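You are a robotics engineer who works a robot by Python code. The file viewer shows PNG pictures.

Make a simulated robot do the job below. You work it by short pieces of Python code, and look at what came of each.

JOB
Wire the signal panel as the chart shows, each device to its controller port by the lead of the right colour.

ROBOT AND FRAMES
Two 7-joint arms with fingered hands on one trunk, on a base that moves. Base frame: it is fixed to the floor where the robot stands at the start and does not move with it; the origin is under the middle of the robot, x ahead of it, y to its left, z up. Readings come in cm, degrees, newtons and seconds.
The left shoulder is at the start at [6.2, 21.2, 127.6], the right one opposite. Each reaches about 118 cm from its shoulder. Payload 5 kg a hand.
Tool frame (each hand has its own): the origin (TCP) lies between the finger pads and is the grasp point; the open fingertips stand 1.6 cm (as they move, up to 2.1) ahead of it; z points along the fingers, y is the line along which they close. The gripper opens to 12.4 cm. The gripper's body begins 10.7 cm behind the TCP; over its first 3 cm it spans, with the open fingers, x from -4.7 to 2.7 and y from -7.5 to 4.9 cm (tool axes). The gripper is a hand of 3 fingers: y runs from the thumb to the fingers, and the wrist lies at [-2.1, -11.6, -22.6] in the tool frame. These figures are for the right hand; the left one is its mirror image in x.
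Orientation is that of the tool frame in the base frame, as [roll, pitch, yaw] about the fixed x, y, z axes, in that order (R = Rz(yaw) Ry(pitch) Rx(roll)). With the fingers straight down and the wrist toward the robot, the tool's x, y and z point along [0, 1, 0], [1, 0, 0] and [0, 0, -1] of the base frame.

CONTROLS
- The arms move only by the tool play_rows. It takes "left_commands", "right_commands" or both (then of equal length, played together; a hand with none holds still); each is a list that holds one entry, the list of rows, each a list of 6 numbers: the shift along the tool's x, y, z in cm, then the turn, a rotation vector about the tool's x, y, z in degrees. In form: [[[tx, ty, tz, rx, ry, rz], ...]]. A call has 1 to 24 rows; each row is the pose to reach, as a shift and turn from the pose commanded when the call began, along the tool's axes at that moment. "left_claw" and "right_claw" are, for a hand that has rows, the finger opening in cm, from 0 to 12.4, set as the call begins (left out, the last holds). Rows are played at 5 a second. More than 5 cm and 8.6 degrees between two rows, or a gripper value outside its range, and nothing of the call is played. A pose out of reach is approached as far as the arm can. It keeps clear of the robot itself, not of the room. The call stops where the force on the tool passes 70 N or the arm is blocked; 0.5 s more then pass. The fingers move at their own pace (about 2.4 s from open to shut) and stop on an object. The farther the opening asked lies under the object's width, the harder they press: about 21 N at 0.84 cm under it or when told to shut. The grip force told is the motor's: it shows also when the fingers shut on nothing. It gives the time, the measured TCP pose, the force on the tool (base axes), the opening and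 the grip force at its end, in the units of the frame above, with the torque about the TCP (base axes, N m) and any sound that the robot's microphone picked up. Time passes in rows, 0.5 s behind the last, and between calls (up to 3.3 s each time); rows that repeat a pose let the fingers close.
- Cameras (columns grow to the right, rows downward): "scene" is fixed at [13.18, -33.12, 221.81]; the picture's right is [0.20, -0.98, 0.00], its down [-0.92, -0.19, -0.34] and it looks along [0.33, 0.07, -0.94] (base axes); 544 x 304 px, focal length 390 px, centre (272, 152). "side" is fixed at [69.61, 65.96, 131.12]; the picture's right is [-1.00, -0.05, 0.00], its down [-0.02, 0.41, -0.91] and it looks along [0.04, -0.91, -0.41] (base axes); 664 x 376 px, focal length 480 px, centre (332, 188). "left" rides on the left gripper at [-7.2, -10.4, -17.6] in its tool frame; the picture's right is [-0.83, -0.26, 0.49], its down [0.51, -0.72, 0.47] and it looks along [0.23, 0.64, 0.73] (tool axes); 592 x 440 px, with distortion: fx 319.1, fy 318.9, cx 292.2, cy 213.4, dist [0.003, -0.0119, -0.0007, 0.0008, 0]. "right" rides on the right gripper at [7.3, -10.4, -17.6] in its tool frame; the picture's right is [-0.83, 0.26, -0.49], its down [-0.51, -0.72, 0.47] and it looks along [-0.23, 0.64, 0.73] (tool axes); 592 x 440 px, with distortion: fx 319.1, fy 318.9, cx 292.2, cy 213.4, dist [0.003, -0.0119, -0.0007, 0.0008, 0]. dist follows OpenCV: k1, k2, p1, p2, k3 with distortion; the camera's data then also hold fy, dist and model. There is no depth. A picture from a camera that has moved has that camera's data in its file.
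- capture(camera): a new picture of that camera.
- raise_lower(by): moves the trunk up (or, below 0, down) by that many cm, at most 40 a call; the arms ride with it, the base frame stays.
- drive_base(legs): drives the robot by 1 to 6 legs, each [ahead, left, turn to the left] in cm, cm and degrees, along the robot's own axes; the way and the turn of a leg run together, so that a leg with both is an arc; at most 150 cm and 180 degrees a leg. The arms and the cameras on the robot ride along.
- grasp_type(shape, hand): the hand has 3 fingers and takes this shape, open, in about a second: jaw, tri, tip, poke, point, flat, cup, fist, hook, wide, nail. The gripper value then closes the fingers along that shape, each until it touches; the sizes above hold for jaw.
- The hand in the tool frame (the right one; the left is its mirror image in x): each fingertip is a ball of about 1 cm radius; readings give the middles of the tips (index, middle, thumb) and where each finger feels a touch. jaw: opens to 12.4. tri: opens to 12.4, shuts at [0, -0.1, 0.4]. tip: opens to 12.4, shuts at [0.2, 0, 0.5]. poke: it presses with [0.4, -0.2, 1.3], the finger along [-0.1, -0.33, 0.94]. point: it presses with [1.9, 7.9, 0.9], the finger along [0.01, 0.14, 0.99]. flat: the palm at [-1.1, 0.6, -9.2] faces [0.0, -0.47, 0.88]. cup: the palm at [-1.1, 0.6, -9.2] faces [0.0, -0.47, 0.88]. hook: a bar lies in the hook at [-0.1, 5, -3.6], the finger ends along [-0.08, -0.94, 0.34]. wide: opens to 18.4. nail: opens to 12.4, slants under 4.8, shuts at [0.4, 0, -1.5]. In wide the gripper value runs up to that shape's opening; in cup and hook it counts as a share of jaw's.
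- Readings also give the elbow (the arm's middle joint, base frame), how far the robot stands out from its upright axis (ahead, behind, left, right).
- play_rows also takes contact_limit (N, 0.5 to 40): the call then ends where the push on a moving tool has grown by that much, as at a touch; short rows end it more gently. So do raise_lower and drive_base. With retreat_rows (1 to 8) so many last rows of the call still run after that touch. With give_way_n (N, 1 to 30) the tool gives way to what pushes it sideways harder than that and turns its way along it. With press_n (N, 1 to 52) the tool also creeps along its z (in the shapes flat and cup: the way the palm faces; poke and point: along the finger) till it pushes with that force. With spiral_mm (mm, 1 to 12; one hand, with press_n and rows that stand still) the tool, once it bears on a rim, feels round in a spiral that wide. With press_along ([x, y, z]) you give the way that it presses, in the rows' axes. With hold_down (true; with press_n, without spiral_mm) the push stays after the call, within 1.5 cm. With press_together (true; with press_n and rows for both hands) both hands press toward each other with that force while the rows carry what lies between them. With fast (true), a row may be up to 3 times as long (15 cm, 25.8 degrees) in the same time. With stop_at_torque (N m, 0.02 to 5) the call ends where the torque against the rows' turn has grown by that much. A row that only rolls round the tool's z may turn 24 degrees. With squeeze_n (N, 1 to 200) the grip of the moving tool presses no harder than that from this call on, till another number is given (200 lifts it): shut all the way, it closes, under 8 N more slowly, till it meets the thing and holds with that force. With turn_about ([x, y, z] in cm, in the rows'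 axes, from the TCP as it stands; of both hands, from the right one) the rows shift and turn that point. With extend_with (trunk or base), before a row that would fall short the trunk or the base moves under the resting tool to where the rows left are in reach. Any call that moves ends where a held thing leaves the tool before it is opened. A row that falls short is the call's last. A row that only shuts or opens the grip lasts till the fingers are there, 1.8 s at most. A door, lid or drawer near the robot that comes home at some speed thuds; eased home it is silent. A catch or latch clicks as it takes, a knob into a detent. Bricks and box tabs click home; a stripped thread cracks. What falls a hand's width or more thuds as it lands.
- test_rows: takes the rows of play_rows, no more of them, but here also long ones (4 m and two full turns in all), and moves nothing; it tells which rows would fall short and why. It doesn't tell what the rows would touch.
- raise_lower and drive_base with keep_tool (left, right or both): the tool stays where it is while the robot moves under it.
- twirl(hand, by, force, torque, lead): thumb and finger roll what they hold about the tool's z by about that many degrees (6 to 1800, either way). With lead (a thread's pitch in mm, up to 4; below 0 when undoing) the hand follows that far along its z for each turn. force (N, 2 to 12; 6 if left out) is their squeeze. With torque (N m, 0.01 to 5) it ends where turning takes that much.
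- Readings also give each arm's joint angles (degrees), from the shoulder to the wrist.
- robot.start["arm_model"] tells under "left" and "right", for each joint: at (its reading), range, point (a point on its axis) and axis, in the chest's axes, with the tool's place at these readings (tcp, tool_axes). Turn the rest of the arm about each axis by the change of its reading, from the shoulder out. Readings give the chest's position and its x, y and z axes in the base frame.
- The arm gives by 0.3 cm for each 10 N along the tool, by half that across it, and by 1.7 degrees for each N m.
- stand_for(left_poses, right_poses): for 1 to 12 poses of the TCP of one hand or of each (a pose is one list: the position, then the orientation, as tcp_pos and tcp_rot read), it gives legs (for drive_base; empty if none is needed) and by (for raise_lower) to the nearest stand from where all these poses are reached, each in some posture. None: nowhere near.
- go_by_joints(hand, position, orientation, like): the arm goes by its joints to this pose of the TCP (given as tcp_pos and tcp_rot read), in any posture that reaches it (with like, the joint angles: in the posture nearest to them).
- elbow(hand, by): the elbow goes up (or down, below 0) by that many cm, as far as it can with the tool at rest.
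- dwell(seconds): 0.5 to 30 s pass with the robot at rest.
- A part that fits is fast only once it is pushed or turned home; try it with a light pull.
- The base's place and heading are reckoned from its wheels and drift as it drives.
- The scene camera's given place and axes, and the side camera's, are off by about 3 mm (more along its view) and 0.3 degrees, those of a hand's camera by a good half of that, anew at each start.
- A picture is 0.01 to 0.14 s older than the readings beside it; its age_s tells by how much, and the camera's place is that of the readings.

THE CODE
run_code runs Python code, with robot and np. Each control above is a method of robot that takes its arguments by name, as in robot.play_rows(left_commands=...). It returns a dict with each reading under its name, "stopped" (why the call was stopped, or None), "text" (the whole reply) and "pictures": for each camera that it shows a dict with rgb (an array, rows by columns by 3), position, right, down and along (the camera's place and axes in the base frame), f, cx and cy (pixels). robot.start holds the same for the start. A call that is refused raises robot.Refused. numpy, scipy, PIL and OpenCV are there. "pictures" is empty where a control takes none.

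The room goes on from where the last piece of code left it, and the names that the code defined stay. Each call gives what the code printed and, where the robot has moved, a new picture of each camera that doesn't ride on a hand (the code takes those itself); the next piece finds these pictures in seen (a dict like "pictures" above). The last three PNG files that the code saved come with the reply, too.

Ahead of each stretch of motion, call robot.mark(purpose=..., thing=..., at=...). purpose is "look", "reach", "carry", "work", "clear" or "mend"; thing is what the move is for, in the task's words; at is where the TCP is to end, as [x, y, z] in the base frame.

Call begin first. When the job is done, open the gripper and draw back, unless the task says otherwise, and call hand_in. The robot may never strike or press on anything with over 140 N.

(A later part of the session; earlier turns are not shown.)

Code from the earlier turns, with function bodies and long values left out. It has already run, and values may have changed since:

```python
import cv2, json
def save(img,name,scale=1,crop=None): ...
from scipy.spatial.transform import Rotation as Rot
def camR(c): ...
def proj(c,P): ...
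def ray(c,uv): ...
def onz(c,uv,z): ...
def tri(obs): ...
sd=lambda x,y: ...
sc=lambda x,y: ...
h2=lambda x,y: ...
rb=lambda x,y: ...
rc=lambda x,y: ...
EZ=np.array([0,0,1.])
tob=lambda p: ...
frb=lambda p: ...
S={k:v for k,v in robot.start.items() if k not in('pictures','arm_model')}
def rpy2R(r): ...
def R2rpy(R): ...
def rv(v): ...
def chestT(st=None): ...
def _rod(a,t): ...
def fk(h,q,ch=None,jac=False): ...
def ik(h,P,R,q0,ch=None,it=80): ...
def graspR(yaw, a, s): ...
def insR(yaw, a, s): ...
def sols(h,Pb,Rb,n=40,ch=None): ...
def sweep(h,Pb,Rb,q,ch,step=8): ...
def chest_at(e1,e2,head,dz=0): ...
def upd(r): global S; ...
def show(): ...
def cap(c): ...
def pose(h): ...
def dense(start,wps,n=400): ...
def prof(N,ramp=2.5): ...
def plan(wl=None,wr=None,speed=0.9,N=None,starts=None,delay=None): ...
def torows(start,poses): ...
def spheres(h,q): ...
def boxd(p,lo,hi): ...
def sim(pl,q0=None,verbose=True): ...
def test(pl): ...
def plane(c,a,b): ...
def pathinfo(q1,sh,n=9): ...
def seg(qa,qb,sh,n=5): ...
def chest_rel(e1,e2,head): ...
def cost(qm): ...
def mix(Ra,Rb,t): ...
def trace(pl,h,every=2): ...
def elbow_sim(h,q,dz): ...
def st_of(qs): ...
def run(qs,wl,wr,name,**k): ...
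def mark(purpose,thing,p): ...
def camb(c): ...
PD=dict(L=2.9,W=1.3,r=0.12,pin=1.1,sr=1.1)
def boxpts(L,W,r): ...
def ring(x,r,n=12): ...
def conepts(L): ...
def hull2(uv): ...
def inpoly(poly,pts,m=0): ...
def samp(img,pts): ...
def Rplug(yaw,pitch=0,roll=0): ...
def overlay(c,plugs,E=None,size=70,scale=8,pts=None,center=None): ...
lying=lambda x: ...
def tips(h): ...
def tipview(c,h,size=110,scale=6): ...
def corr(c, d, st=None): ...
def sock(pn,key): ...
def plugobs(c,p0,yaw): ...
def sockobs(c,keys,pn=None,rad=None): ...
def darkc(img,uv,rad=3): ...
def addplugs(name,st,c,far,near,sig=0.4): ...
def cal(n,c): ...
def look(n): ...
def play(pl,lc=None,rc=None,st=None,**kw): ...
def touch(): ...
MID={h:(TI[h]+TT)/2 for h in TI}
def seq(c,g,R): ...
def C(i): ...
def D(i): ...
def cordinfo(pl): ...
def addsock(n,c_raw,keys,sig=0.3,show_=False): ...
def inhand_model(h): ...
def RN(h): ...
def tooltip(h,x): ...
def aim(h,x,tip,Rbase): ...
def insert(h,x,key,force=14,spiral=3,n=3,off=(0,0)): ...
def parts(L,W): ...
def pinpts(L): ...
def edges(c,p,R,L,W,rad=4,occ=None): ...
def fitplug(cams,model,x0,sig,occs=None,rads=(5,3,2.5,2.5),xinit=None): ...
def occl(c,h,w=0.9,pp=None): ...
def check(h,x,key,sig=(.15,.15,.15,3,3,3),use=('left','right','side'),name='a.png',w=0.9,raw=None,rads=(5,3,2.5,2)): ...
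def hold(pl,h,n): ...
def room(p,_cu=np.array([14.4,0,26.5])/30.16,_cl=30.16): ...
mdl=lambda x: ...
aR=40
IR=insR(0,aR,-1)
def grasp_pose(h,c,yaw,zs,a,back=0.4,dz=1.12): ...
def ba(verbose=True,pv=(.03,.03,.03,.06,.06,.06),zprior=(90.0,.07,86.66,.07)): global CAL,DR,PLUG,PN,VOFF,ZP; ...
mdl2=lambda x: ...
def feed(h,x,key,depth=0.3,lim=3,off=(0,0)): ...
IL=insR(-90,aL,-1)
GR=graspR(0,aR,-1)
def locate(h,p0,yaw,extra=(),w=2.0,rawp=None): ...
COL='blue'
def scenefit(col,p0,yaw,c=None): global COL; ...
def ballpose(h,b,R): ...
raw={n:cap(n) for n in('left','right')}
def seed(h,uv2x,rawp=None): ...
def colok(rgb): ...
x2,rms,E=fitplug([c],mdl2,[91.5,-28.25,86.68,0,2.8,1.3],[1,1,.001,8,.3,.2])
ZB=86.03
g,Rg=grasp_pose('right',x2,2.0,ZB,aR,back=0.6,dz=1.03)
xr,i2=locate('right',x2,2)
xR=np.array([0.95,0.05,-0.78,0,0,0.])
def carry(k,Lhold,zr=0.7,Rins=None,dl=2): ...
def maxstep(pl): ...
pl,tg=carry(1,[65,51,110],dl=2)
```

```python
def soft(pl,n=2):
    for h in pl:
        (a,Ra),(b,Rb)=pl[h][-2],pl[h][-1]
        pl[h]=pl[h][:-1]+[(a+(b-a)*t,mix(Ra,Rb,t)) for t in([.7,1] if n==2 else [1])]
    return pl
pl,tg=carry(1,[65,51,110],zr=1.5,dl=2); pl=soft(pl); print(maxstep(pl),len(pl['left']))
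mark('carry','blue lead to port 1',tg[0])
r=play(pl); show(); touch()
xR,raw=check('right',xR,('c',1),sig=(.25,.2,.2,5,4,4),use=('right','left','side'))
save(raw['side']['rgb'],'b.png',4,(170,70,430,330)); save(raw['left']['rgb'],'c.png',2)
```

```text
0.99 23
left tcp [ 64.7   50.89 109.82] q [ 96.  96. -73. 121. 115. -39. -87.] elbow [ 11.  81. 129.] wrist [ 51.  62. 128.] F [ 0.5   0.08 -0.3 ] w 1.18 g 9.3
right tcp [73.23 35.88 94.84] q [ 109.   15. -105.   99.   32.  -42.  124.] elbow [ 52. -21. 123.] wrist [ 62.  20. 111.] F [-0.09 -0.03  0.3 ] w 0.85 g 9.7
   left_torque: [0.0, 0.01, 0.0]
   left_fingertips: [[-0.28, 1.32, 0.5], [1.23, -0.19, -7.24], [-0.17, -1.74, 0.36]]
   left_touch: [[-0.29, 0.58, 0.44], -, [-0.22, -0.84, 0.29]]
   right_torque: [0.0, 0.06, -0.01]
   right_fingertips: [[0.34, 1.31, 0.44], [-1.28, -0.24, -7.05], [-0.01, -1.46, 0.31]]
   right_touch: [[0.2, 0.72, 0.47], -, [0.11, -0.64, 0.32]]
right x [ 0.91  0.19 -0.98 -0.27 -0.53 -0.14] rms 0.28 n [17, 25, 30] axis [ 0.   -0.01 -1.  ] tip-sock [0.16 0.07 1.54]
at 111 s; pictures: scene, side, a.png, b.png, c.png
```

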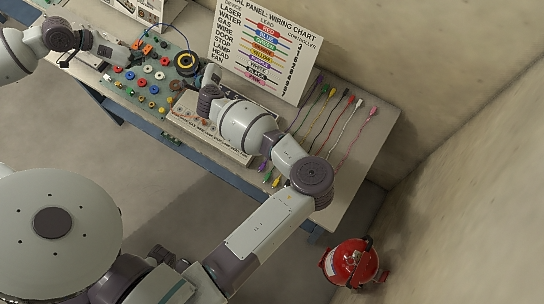

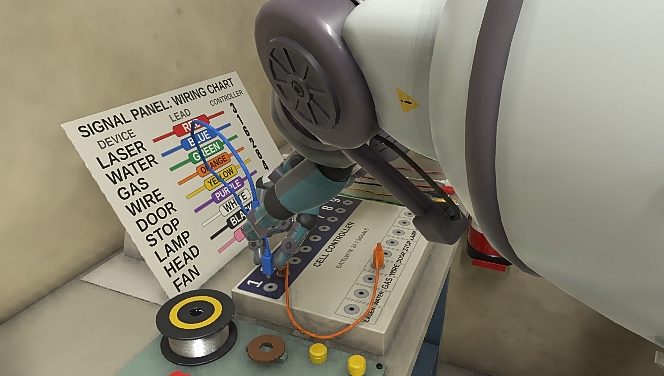

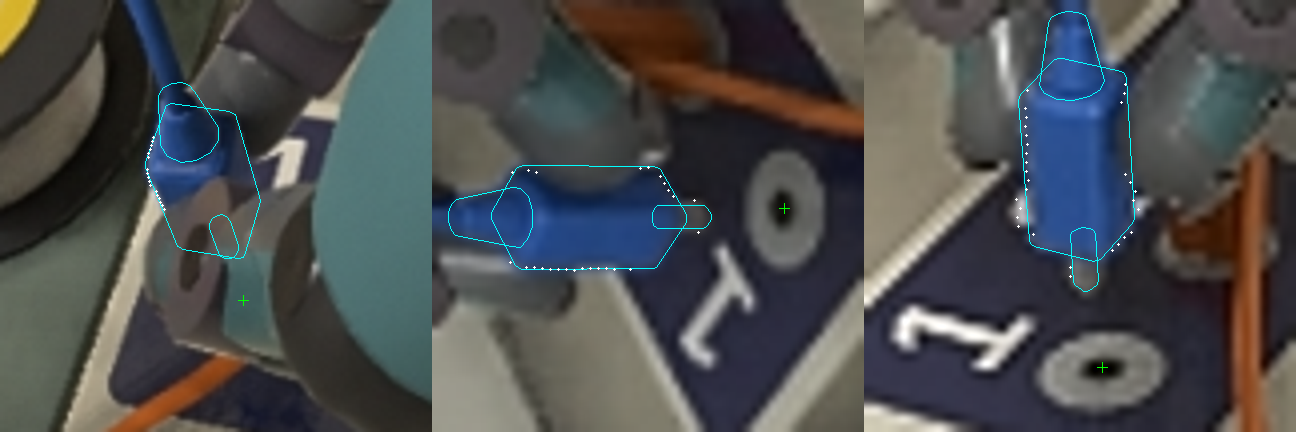

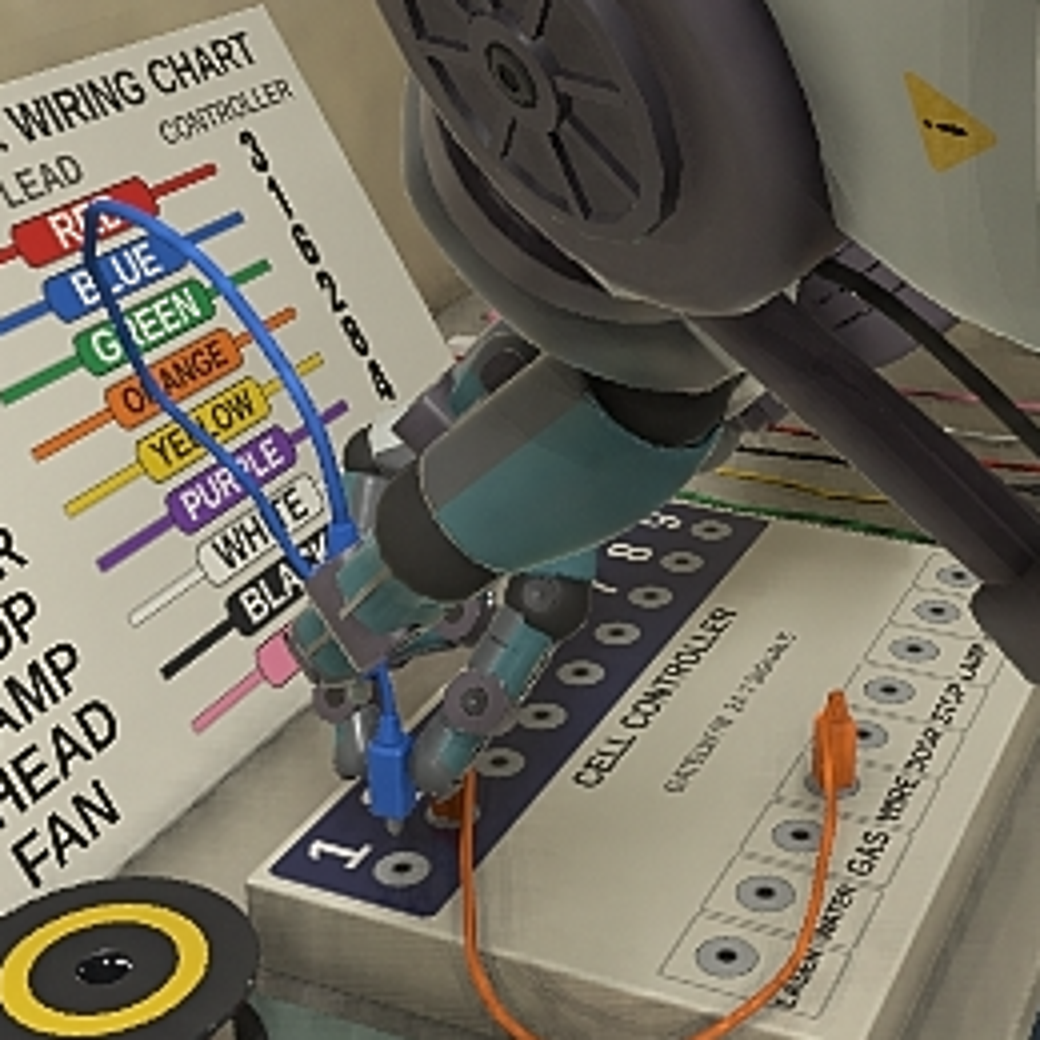

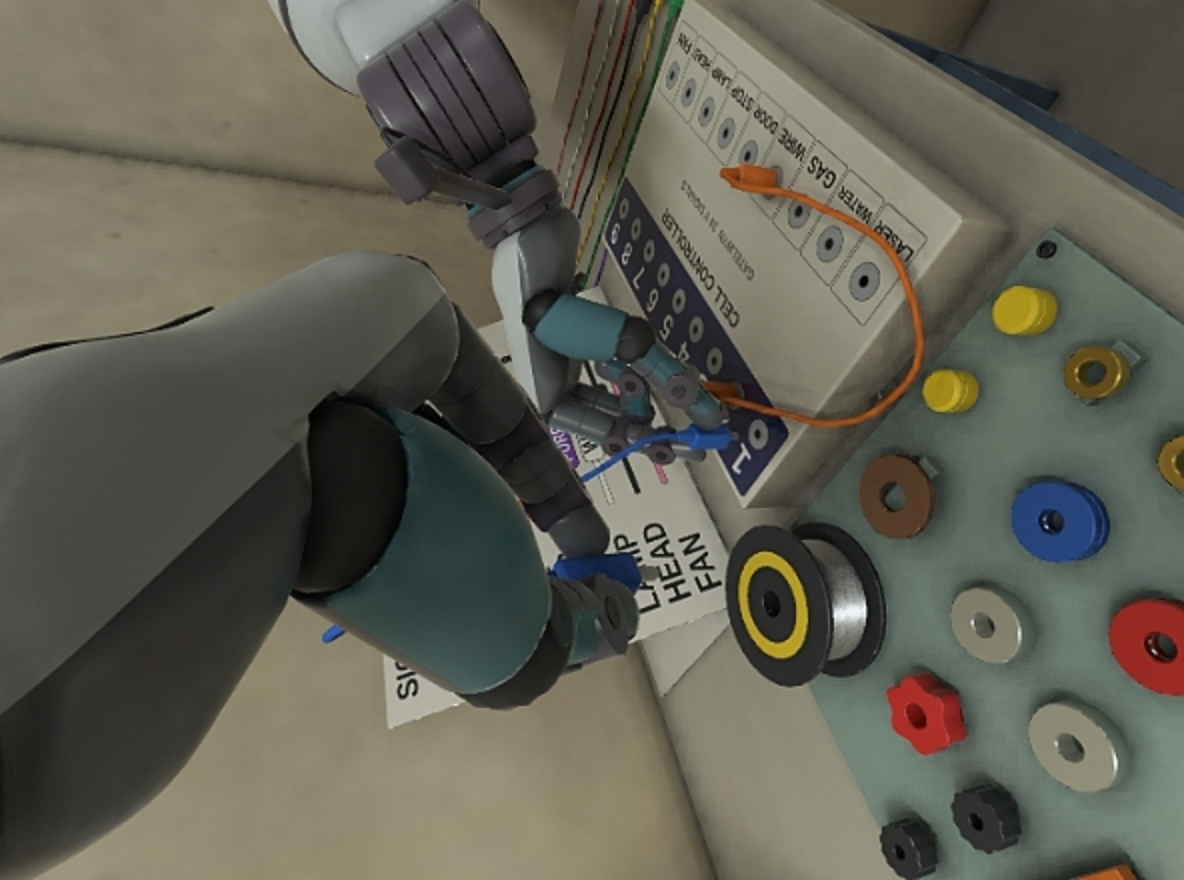

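```python
def plugin(h,x,key,use,off=(0,0),force=13,depth=0.3):
    mark('work',COL+' plug into '+(('port %d'%key[1]) if key[0]=='c' else 'LASER WATER GAS WIRE DOOR STOP LAMP HEAD FAN'.split()[key[1]-1]),pose(h)[0]+[0,0,sock(PN,key)[2]-1-(pose(h)[0]+pose(h)[1]@tooltip(h,x)[0])[2]])
    feed(h,x,key,depth,off=off)
    x2,raw=check(h,x,key,sig=(.2,.15,.15,6,6,6),use=use,name='b.png')
    p,R=pose(h); t,ax=tooltip(h,x2); e=p+R@t-sock(PN,key); tilt=np.degrees(np.arccos(-(R@ax)[2]))
    if tilt>4.5 or e[2]>-0.08 or np.linalg.norm(e[:2]-off)>0.33: print('HOLD: tilt',round(tilt,1),e); return x2,False
    r=insert(h,(x+x2)/2,key,force=force,spiral=2,off=off)
    x3,raw=check(h,x2,key,sig=(.25,.15,.15,8,6,6),use=use,name='a.png')
    return x3,'snap' in r['text']
x3,ok=plugin('right',xR,('c',1),('right','left','side'),off=(0,-0.08)); print(ok); touch()
```

```text
NOTE stopped in row 10 (right hand): the force on the tool changed by as much as was asked; the commanded pose now lies on the row's line, as far along as the tool got ["stopped in row 10 (right hand): the force on the tool changed by as much as was asked; the commanded pose now lies on the row's line, as far along as the tool got"]
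tip-sock [ 0.08 -0.03 -0.36] F [-0.03  0.09  0.2 ] g 16.9
right x [ 0.76  0.04 -1.01 -0.44 -1.17  0.52] rms 0.2 n [13, 21, 24] axis [ 0.01 -0.02 -1.  ] tip-sock [-0.04 -0.03 -0.21]
['time_s: 131.0', 'the right tool went since the first touch: [0.05, -0.11, -0.19]'] None
tip-sock [ 0.11  0.14 -0.47] F [1.7  5.84 6.7 ] g 21.1
right x [ 0.98 -0.06 -0.67 -0.94 -0.45 -0.02] rms 0.47 n [2, 18, 20] axis [ 0.02  0.04 -1.  ] tip-sock [-0.07 -0.16 -0.64]
False
   left_torque: [0.02, 0.03, 0.02]
   left_fingertips: [[-0.28, 1.32, 0.5], [1.16, -0.26, -7.06], [-0.34, -1.56, 0.46]]
   left_touch: [[-0.27, 0.61, 0.51], -, [-0.29, -0.79, 0.49]]
   right_torque: [0.04, 0.0, -0.04]
   right_fingertips: [[0.43, 1.22, 0.48], [-1.28, -0.24, -7.05], [-0.51, -1.41, 0.3]]
   right_touch: [[0.21, 0.61, 0.47], -, [-0.39, -0.69, 0.37]]
at 131 s; pictures: scene, side, b.png, a.png
```

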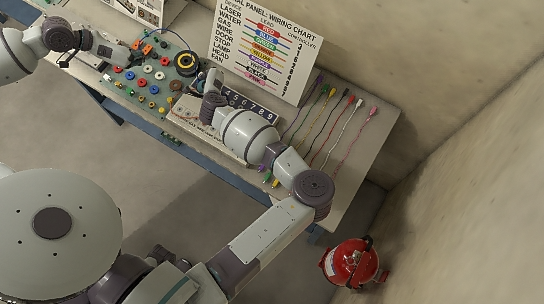

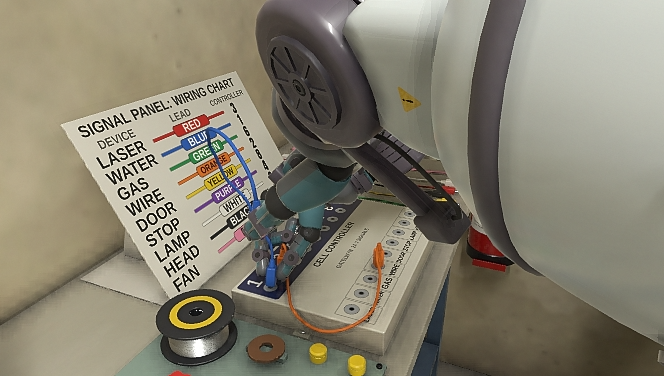

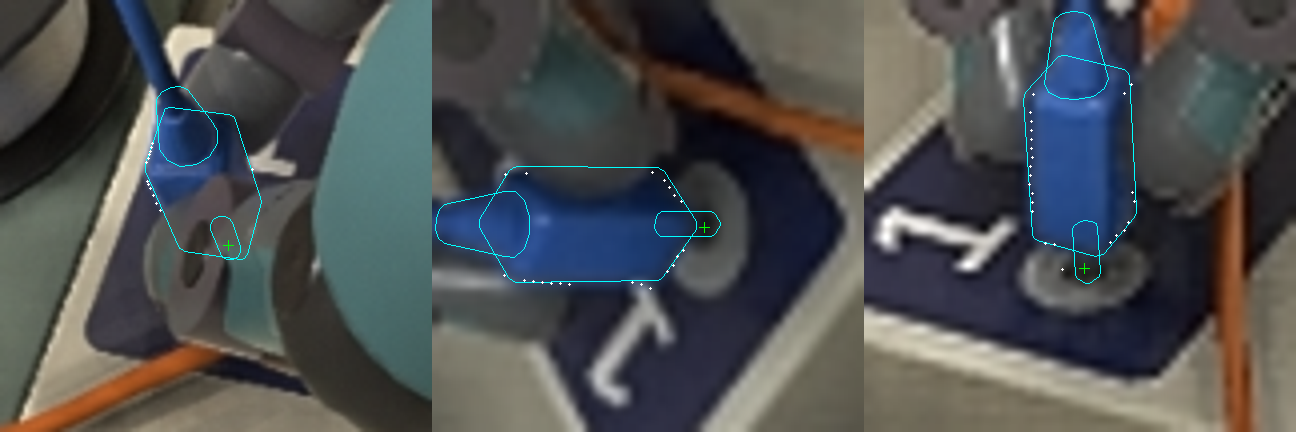

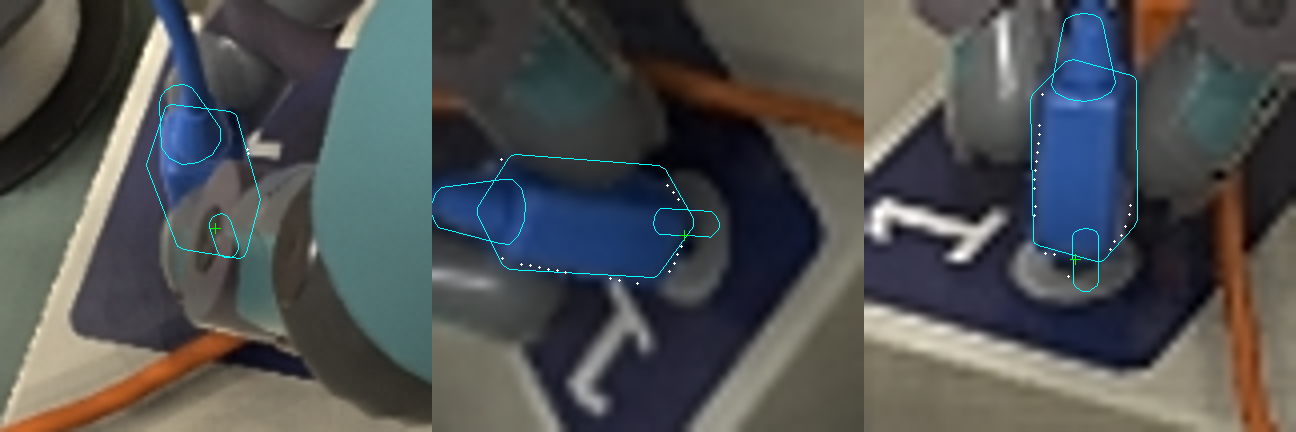

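```python
r=upd(robot.dwell(seconds=0.5)); show(); touch(); print(tob(S['right_torque']),pose('right')[1],IR)
raw={n:cap(n) for n in('left','side','right')}
save(raw['left']['rgb'],'a.png',9,(290,160,400,250)); save(raw['side']['rgb'],'b.png',10,(240,215,330,305))
```

```text
left tcp [ 64.65  50.92 109.86] q [ 96.  96. -73. 121. 115. -39. -87.] elbow [ 11.  81. 129.] wrist [ 51.  62. 128.] F [ 0.44  0.27 -0.7 ] w 0.97 g 8.9
right tcp [73.17 35.8  92.7 ] q [ 101.   17. -100.   99.   26.  -43.  122.] elbow [ 51. -23. 117.] wrist [ 61.  19. 108.] F [1.2  4.59 7.  ] w 0.53 g 21.0
   left_torque: [0.01, -0.01, -0.02]
   left_fingertips: [[-0.28, 1.32, 0.5], [1.16, -0.26, -7.06], [-0.34, -1.56, 0.46]]
   left_touch: [[-0.25, 0.58, 0.48], -, [-0.26, -0.81, 0.35]]
   right_torque: [0.03, -0.02, -0.01]
   right_fingertips: [[0.43, 1.22, 0.48], [-1.28, -0.24, -7.05], [-0.51, -1.41, 0.3]]
   right_touch: [[0.2, 0.61, 0.47], -, [-0.31, -0.67, 0.36]]
[ 0.04 -0.01 -0.01] [[-0.01  1.    0.02]
 [ 0.73 -0.01  0.68]
 [ 0.68  0.02 -0.73]] [[ 0.    1.    0.  ]
 [ 0.77  0.    0.64]
 [ 0.64  0.   -0.77]]
at 132 s; pictures: scene, side, a.png, b.png
```

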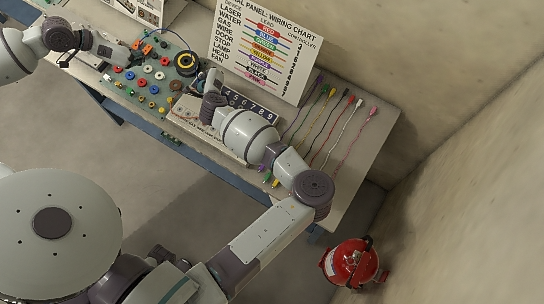

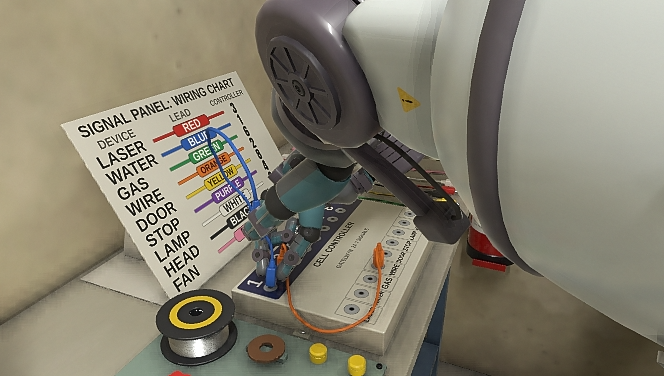

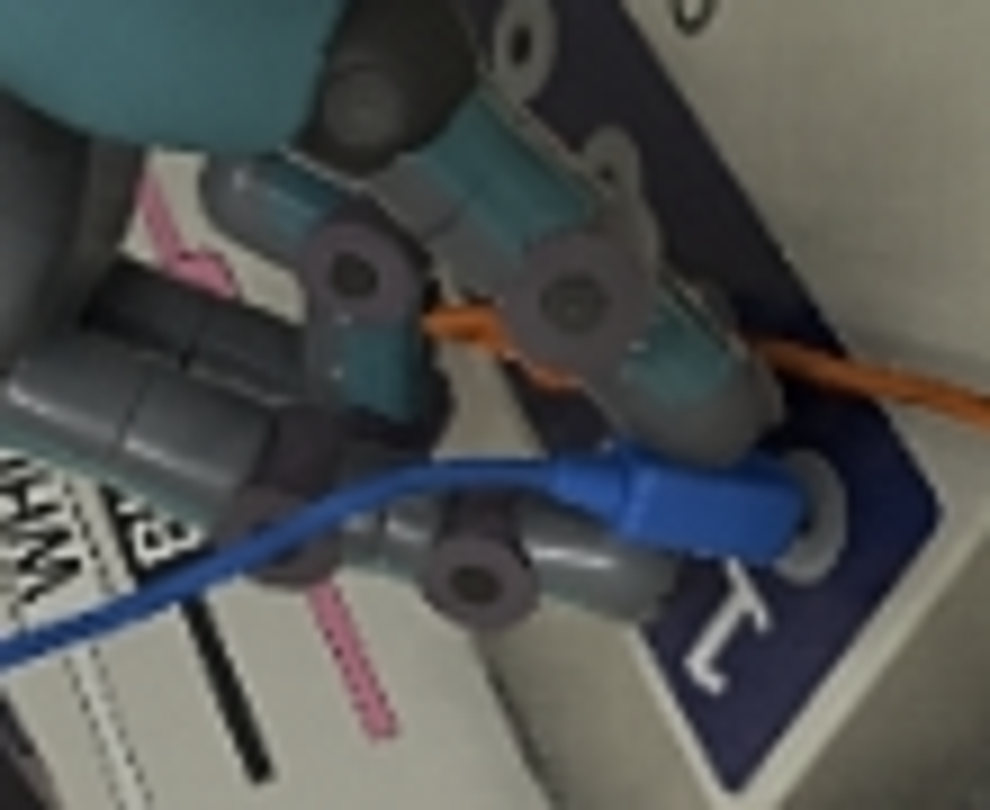

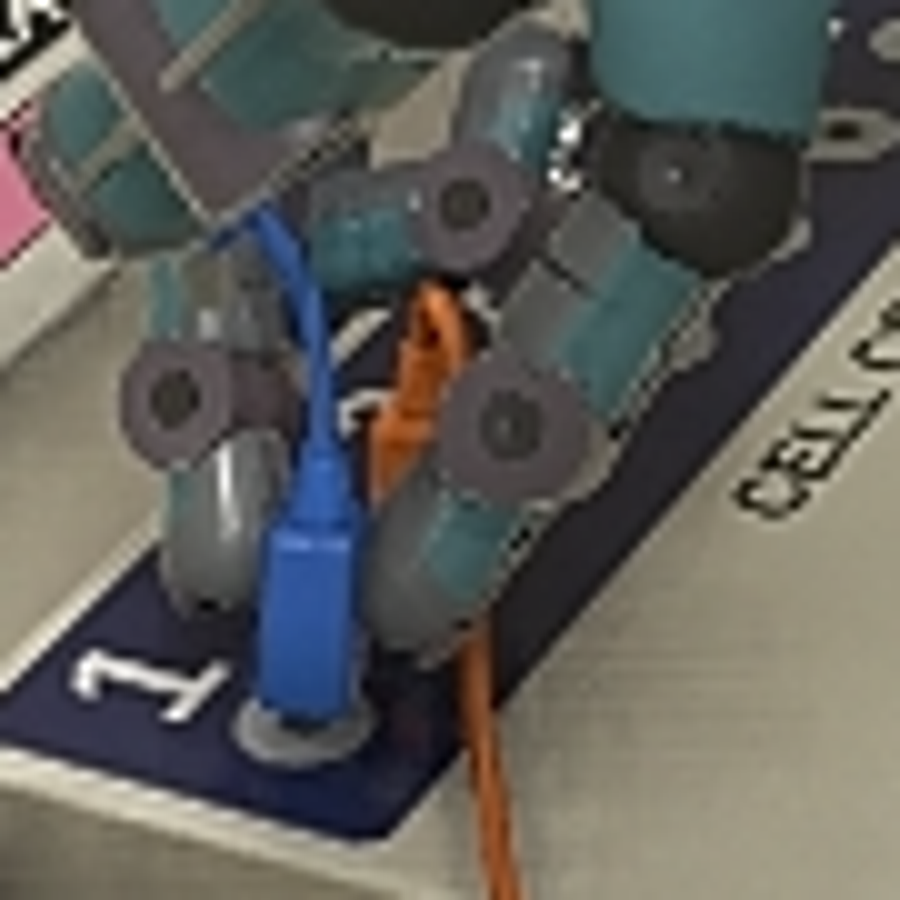

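```python
def brief(r): print([l for l in r['text'].split('\n') if 'joints allow' not in l and not any(l.startswith(k) for k in ('left_','right_','trunk travel','robot x','stands out','chest '))])
def nudge(h,d,n=2,**kw):
    p,R=pose(h); rows=[[float(v) for v in np.r_[R.T@np.array(d,float),0,0,0]]]*n
    if 'press_n' in kw: kw['press_along']=[float(v) for v in R.T@(-EZ)]
    r=upd(robot.play_rows(**{h+'_commands':[rows]},**kw)); brief(r); print('tcp',pose(h)[0],'F',tob(S[h+'_wrist_force']),'g',S[h+'_finger_force'],'tilt',np.degrees(Rot.from_matrix(pose(h)[1]@(IR if h=='right' else IL).T).as_rotvec())); return r
r=nudge('right',[0.08,0.35,0],2); touch()
```

```text
['time_s: 132.0']
tcp [73.17 35.83 92.7 ] F [1.34 1.87 6.5 ] g 21.1 tilt [ 2.61 -1.41 -0.55]
   left_torque: [0.03, 0.0, 0.01]
   left_fingertips: [[-0.28, 1.32, 0.5], [1.16, -0.26, -7.06], [-0.34, -1.56, 0.46]]
   left_touch: [[-0.27, 0.67, 0.49], -, [-0.26, -0.79, 0.44]]
   right_torque: [0.03, 0.0, 0.02]
   right_fingertips: [[0.43, 1.22, 0.48], [-1.28, -0.24, -7.05], [-0.51, -1.41, 0.3]]
   right_touch: [[0.23, 0.65, 0.44], -, [-0.4, -0.73, 0.42]]
at 132 s; pictures: scene, side
```

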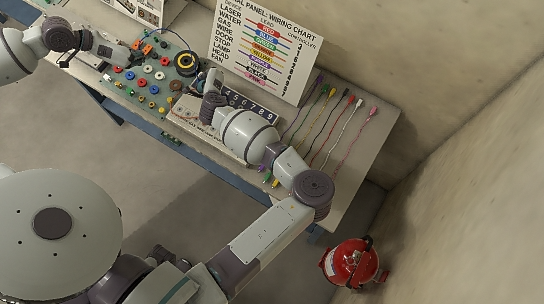

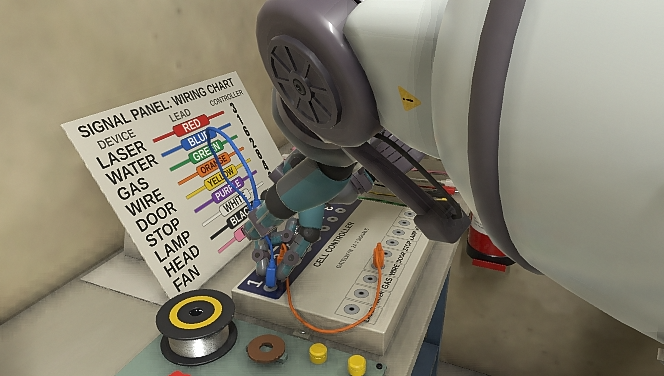

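```python
r=nudge('right',[0.15,0.4,0],7,press_n=13); touch()
x3,raw=check('right',np.array([0.8,0.0,-0.8,0,0,0]),('c',1),sig=(.3,.2,.3,15,6,6),use=('right','left','side'))
```

```text
['time_s: 133.6', 'heard: snap']
tcp [73.36 35.98 92.52] F [-2.35 -4.05 12.8 ] g 20.5 tilt [ 2.61 -1.34 -0.49]
   left_torque: [-0.01, 0.0, -0.02]
   left_fingertips: [[-0.28, 1.32, 0.5], [1.16, -0.26, -7.06], [-0.34, -1.56, 0.46]]
   left_touch: [[-0.29, 0.61, 0.52], -, [-0.32, -0.75, 0.34]]
   right_torque: [-0.04, 0.13, 0.02]
   right_fingertips: [[0.43, 1.22, 0.48], [-1.31, -0.24, -7.27], [-0.51, -1.41, 0.3]]
   right_touch: [[0.22, 0.6, 0.35], -, [-0.31, -0.68, 0.37]]
right x [ 1.16 -0.2  -0.59 -4.2  -1.47  1.26] rms 0.21 n [2, 19, 19] axis [ 0.05  0.02 -1.  ] tip-sock [ 0.05 -0.09 -1.  ]
at 134 s; pictures: scene, side, a.png
```

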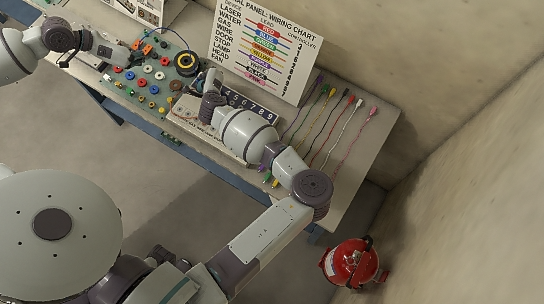

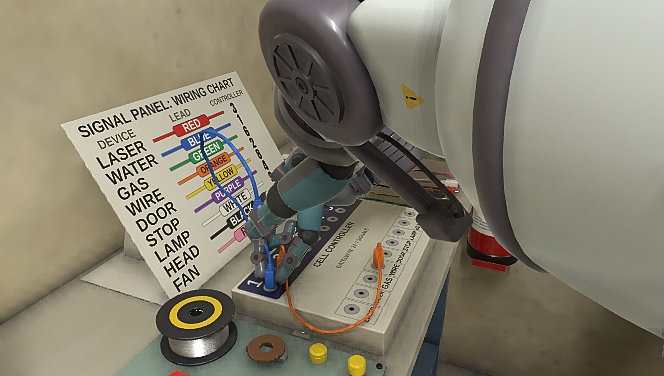

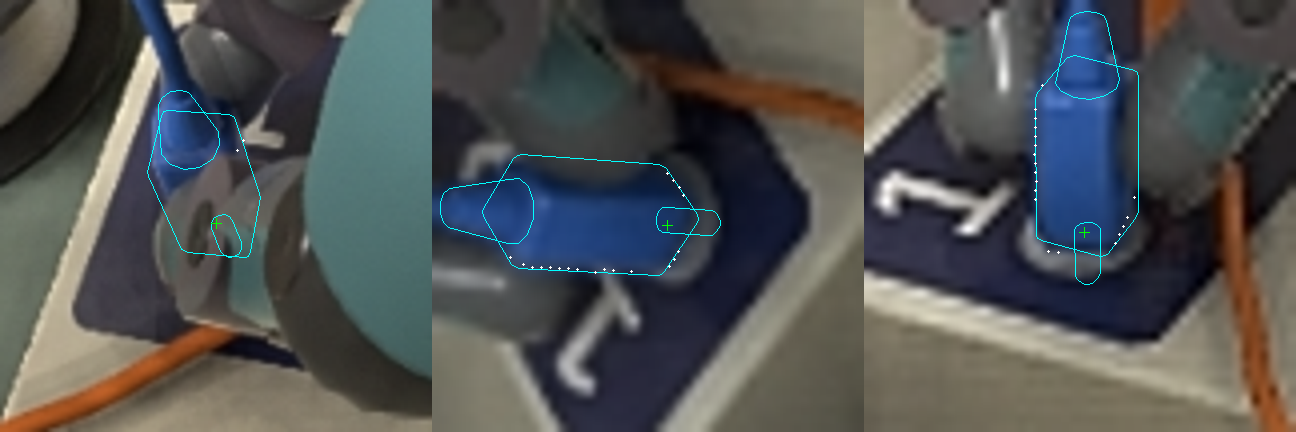

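```python
xL,raw=check('left',np.array([0.71,-0.15,-0.72,8,0,0]),('d',2),sig=(.3,.08,.3,4,4,3),use=('left',),name='b.png')
def second(j,nextfar,zl=1.0,RL=None,via=None,go=True):
    pr_,Rr=pose('right'); pl_,Rl=pose('left'); RL=IL if RL is None else RL
    tgL=aim('left',xL,D(j)+[0,0,zl],RL)
    hv=grasp_pose('right',nextfar,0,ZB,aR,back=0.6)[0]+[-0.5,0,4.5]; fr=lambda t:pr_[1]+(hv[1]-pr_[1])*t
    wr=[(pr_+[0,-0.1,0.7],Rr),(pr_+[0,-1.8,4.5],Rr),([77,fr(.3),105],mix(Rr,GR,.25)),([86 if fr(.7)>-6 else 89,fr(.7),103],mix(Rr,GR,.72)),(hv,GR)]
    wl=(via or [])+[(tgL[0]+[1.5,3,7],tgL[1]),(tgL[0]+[0.3,0.3,2.5],tgL[1]),tgL]
    pl=soft(plan(wl,wr,speed=0.9,delay={'right':2,'left':7})); sim(pl); print(maxstep(pl)); test(pl)
    return pl,tgL
pl,tgL=second(2,[93,-15.7],via=[([65,46,105],IL)]); trace(pl,'left',4)
```

```text
left x [ 0.85 -0.13 -0.35  7.5   1.56 -1.85] rms 0.24 n [31] axis [ 0.03  0.03 -1.  ] tip-sock [ 4.36 17.98 16.87]
rows 23 {}
  left [ 84.  81. -82. 133.  60. -25. -38.] elbow [ 21.  79. 123.]
  right [ 120.   44. -126.   81.    5.   14.   25.] elbow [ 40. -42. 130.]
0.88
every row is in reach
    0 [ 65.  51. 110.] [ 96.  95. -73. 121. 115. -39. -87.] [ 11.  81. 129.] 
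    4 [ 65.  51. 110.] [ 96.  95. -73. 121. 115. -39. -87.] [ 11.  81. 129.] 
    8 [ 65.  50. 108.] [ 95.  94. -74. 122. 113. -37. -85.] [ 12.  81. 129.] 
    12 [ 65.  43. 104.] [ 92.  90. -76. 126.  99. -31. -72.] [ 15.  80. 127.] 
    16 [ 62.  36. 101.] [ 90.  85. -78. 132.  79. -29. -51.] [ 19.  80. 126.] 
    20 [60. 33. 95.] [ 84.  82. -81. 133.  60. -25. -38.] [ 21.  79. 123.] 
    22 [60. 33. 94.] [ 84.  81. -82. 133.  60. -25. -38.] [ 21.  79. 123.]
at 134 s; pictures: scene, side, b.png
```

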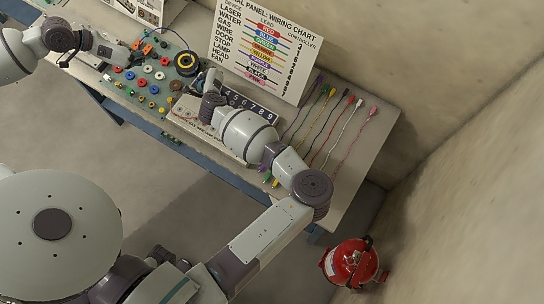

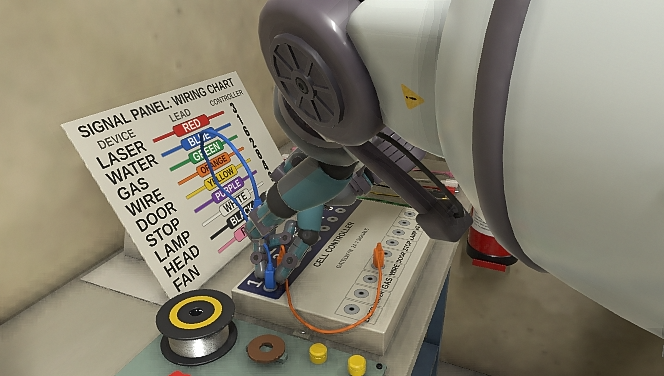

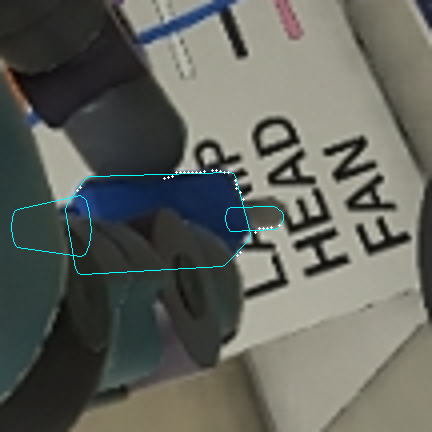

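```python
xL=np.array([0.8,-0.05,-0.6,8,0.5,-1]); pl,tgL=second(2,[93,-15.7],via=[([65,46,105],IL)])
mark('carry','blue plug to WATER; right hand lets go and goes toward the red lead',tgL[0])
r=play(pl,rc=2.0); show(); touch()
xL,raw=check('left',xL,('d',2),sig=(.3,.2,.3,5,3,3),use=('left','side'))
save(raw['left']['rgb'],'b.png',2); save(raw['side']['rgb'],'c.png',5,(210,150,460,350))
```

```text
rows 23 {}
  left [ 84.  82. -82. 134.  56. -25. -36.] elbow [ 21.  79. 123.]
  right [ 120.   44. -126.   81.    5.   14.   25.] elbow [ 40. -42. 130.]
0.88
every row is in reach
left tcp [60.03 33.02 94.11] q [ 84.  82. -82. 134.  57. -25. -36.] elbow [ 21.  79. 123.] wrist [ 47.  45. 112.] F [-0.12 -0.26 -1.5 ] w 0.84 g 9.4
right tcp [ 91.47 -15.51  91.39] q [ 120.   44. -125.   81.    2.   13.   28.] elbow [ 40. -43. 129.] wrist [ 76. -27. 108.] F [ 0.22 -0.03  0.7 ] w 1.89 g 0.0
   left_torque: [0.0, 0.01, 0.0]
   left_fingertips: [[-0.25, 1.29, 0.61], [1.16, -0.26, -7.06], [-0.14, -1.59, 0.33]]
   left_touch: [[-0.29, 0.59, 0.5], -, [-0.2, -0.84, 0.4]]
   right_torque: [-0.02, 0.01, 0.01]
   right_fingertips: [[0.22, 1.98, 0.5], [-1.28, -0.39, -5.63], [-0.01, -2.08, 0.34]]
left x [ 0.8  -0.22 -0.81  8.78  0.94 -2.86] rms 0.23 n [44, 7] axis [ 0.01  0.03 -1.  ] tip-sock [0.12 0.26 0.91]
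at 141 s; pictures: scene, side, a.png, b.png, c.png
```

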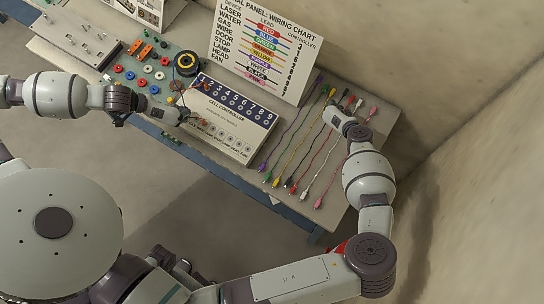

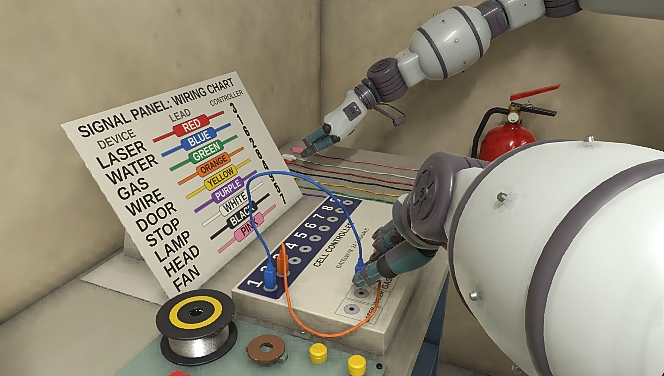

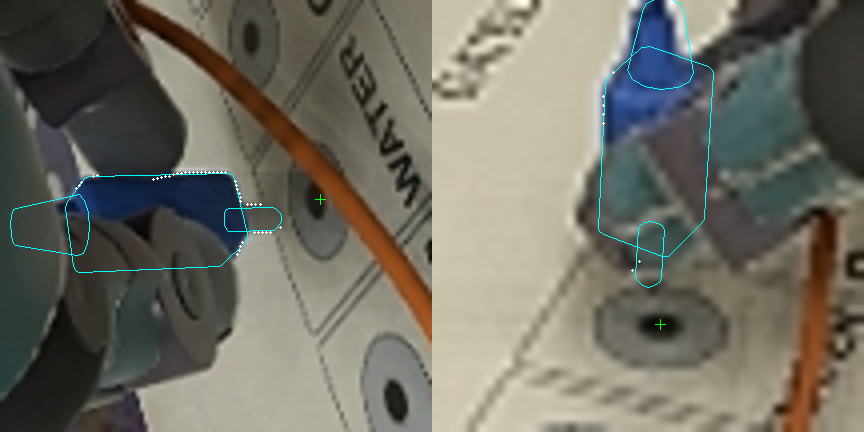

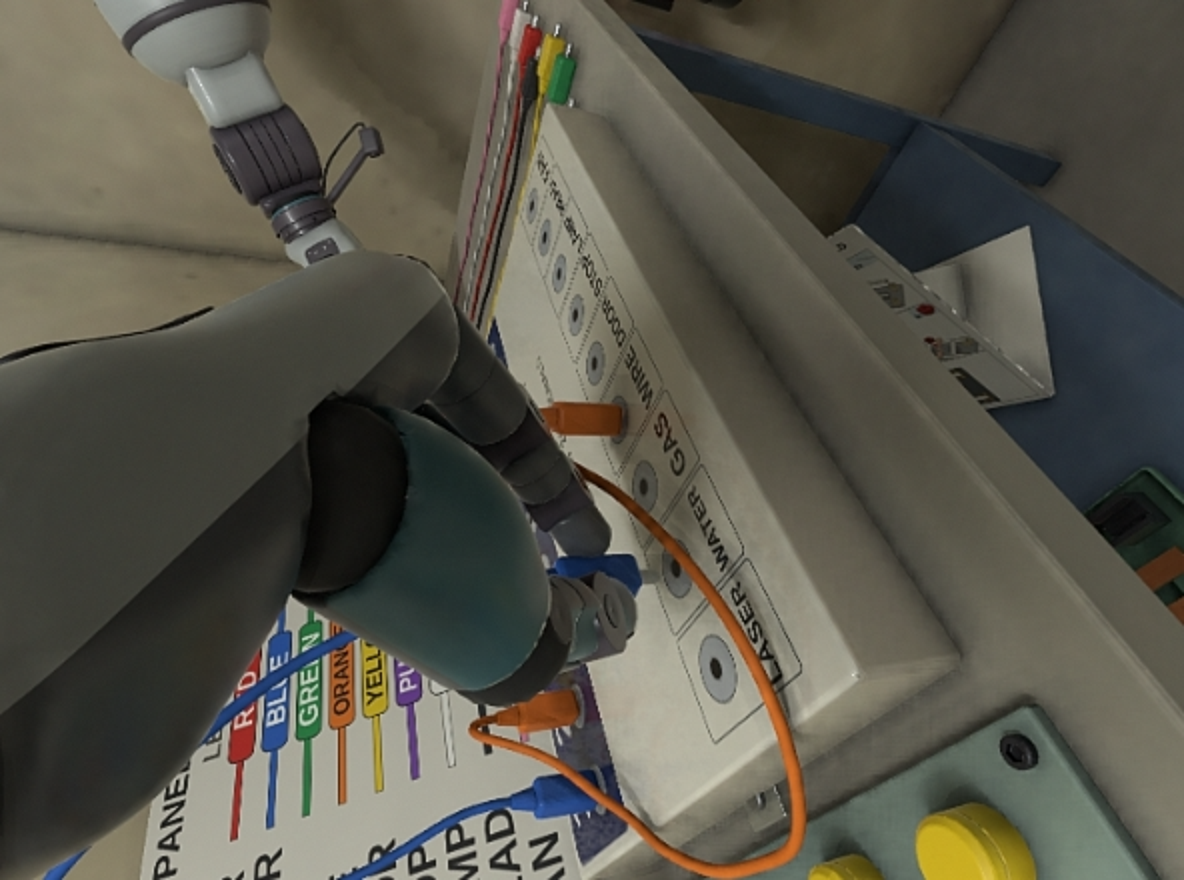

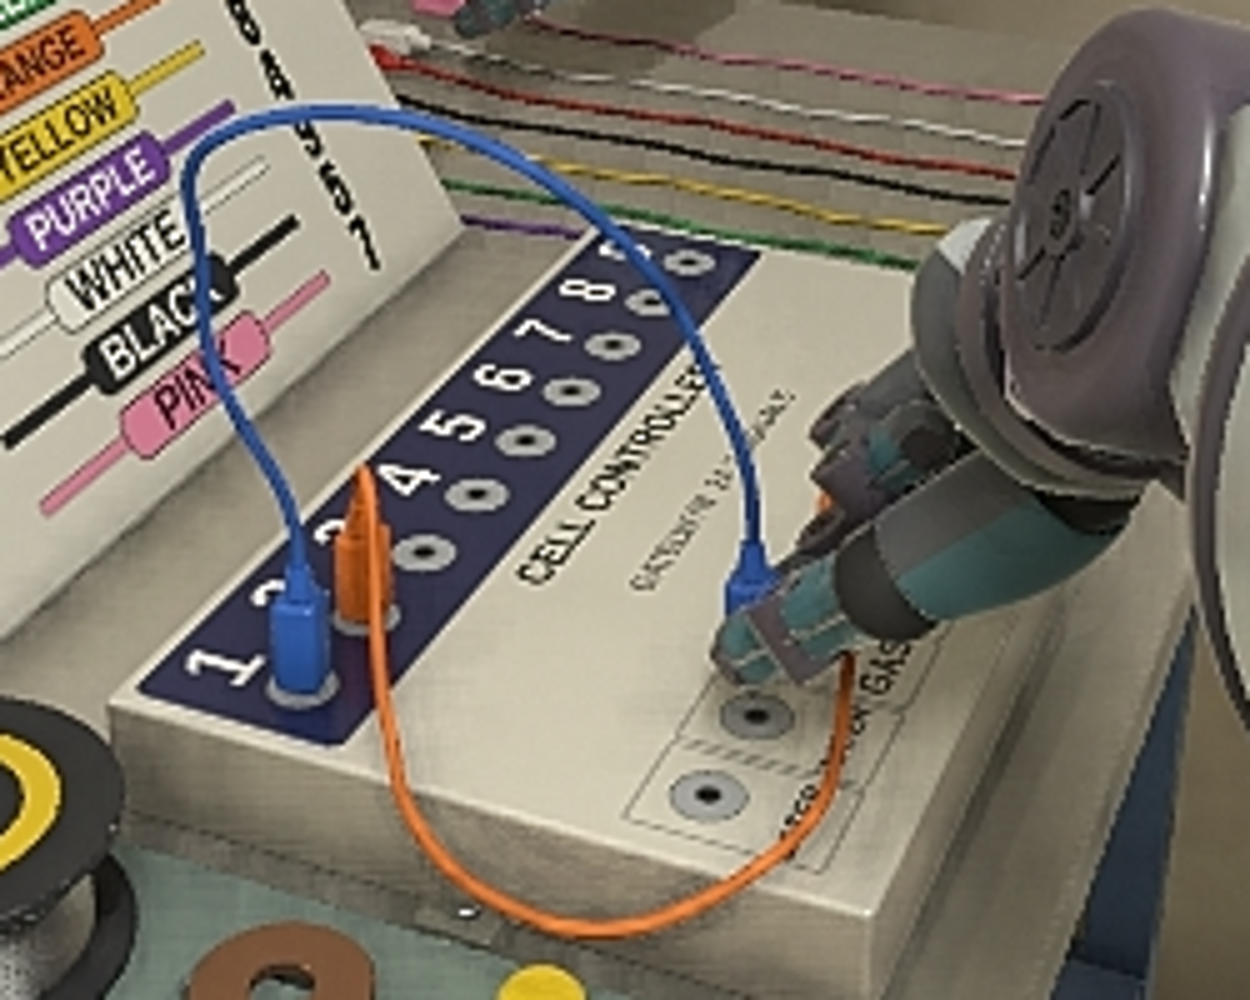

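```python
def feed(h,x,key,depth=0.3,lim=3,off=(0,0)):
    p,R=pose(h); g,Rg=aim(h,x,sock(PN,key)+[off[0],off[1],-depth],R); t,ax=tooltip(h,x); z0=(p+R@t)[2]-PN[2]
    rows=[]
    for z in [max(z0-0.35,0.45)]+[v for v in (0.7,0.35,0.1,-0.1) if v<max(z0-0.35,0.45)-0.1]+[-depth]: rows.append((g+[0,0,z+depth],Rg))
    r=play({h:rows},contact_limit=lim); p,R=pose(h); print('fed: tip-sock',p+R@t-sock(PN,key),'F',tob(S[h+'_wrist_force']),'g',S[h+'_finger_force']); return r
DEV='LASER WATER GAS WIRE DOOR STOP LAMP HEAD FAN'.split()
def plugin(h,x,key,use,off=(0,0),force=13,depth=0.3):
    mark('work',COL+' plug into '+(('port %d'%key[1]) if key[0]=='c' else DEV[key[1]-1]),aim(h,x,sock(PN,key)-[0,0,1],pose(h)[1])[0])
    feed(h,x,key,depth,off=off)
    x2,raw=check(h,x,key,sig=(.2,.15,.15,6,6,6),use=use,name='b.png')
    p,R=pose(h); t,ax=tooltip(h,x2); e=p+R@t-sock(PN,key); tilt=np.degrees(np.arccos(-(R@ax)[2]))
    if tilt>4.5 or e[2]>-0.08 or np.linalg.norm(e[:2]-off)>0.33: print('HOLD: tilt',round(tilt,1),e); return x2,False
    return press(h,x2,key,use,force)
def press(h,x,key,use,force=13,d=(0,0,0)):
    r=nudge(h,d,7,press_n=force)
    x3,raw=check(h,x,key,sig=(.25,.15,.15,8,6,6),use=use,name='a.png')
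    return x3,'snap' in r['text']
x3,ok=plugin('left',xL,('d',2),('left','side'),off=(-0.06,0)); print(ok); touch()
```

```text
fed: tip-sock [ 0.12  0.07 -0.2 ] F [-0.45 -0.8   2.  ] g 15.7
left x [ 0.91  0.17 -0.87 17.89  6.07 -4.23] rms 0.31 n [35, 6] axis [ 0.1  0.  -1. ] tip-sock [ 0.41 -0.3  -0.28]
HOLD: tilt 5.5 [ 0.41 -0.3  -0.28]
False
   left_torque: [-0.05, -0.02, -0.03]
   left_fingertips: [[-0.37, 1.35, 0.59], [1.16, -0.26, -7.06], [-0.04, -1.58, 0.32]]
   left_touch: [[-0.23, 0.53, 0.44], -, [-0.06, -0.83, 0.28]]
   right_torque: [0.0, 0.0, 0.01]
   right_fingertips: [[0.22, 1.98, 0.5], [-1.28, -0.39, -5.63], [-0.01, -2.08, 0.34]]
at 143 s; pictures: scene, side, b.png
```

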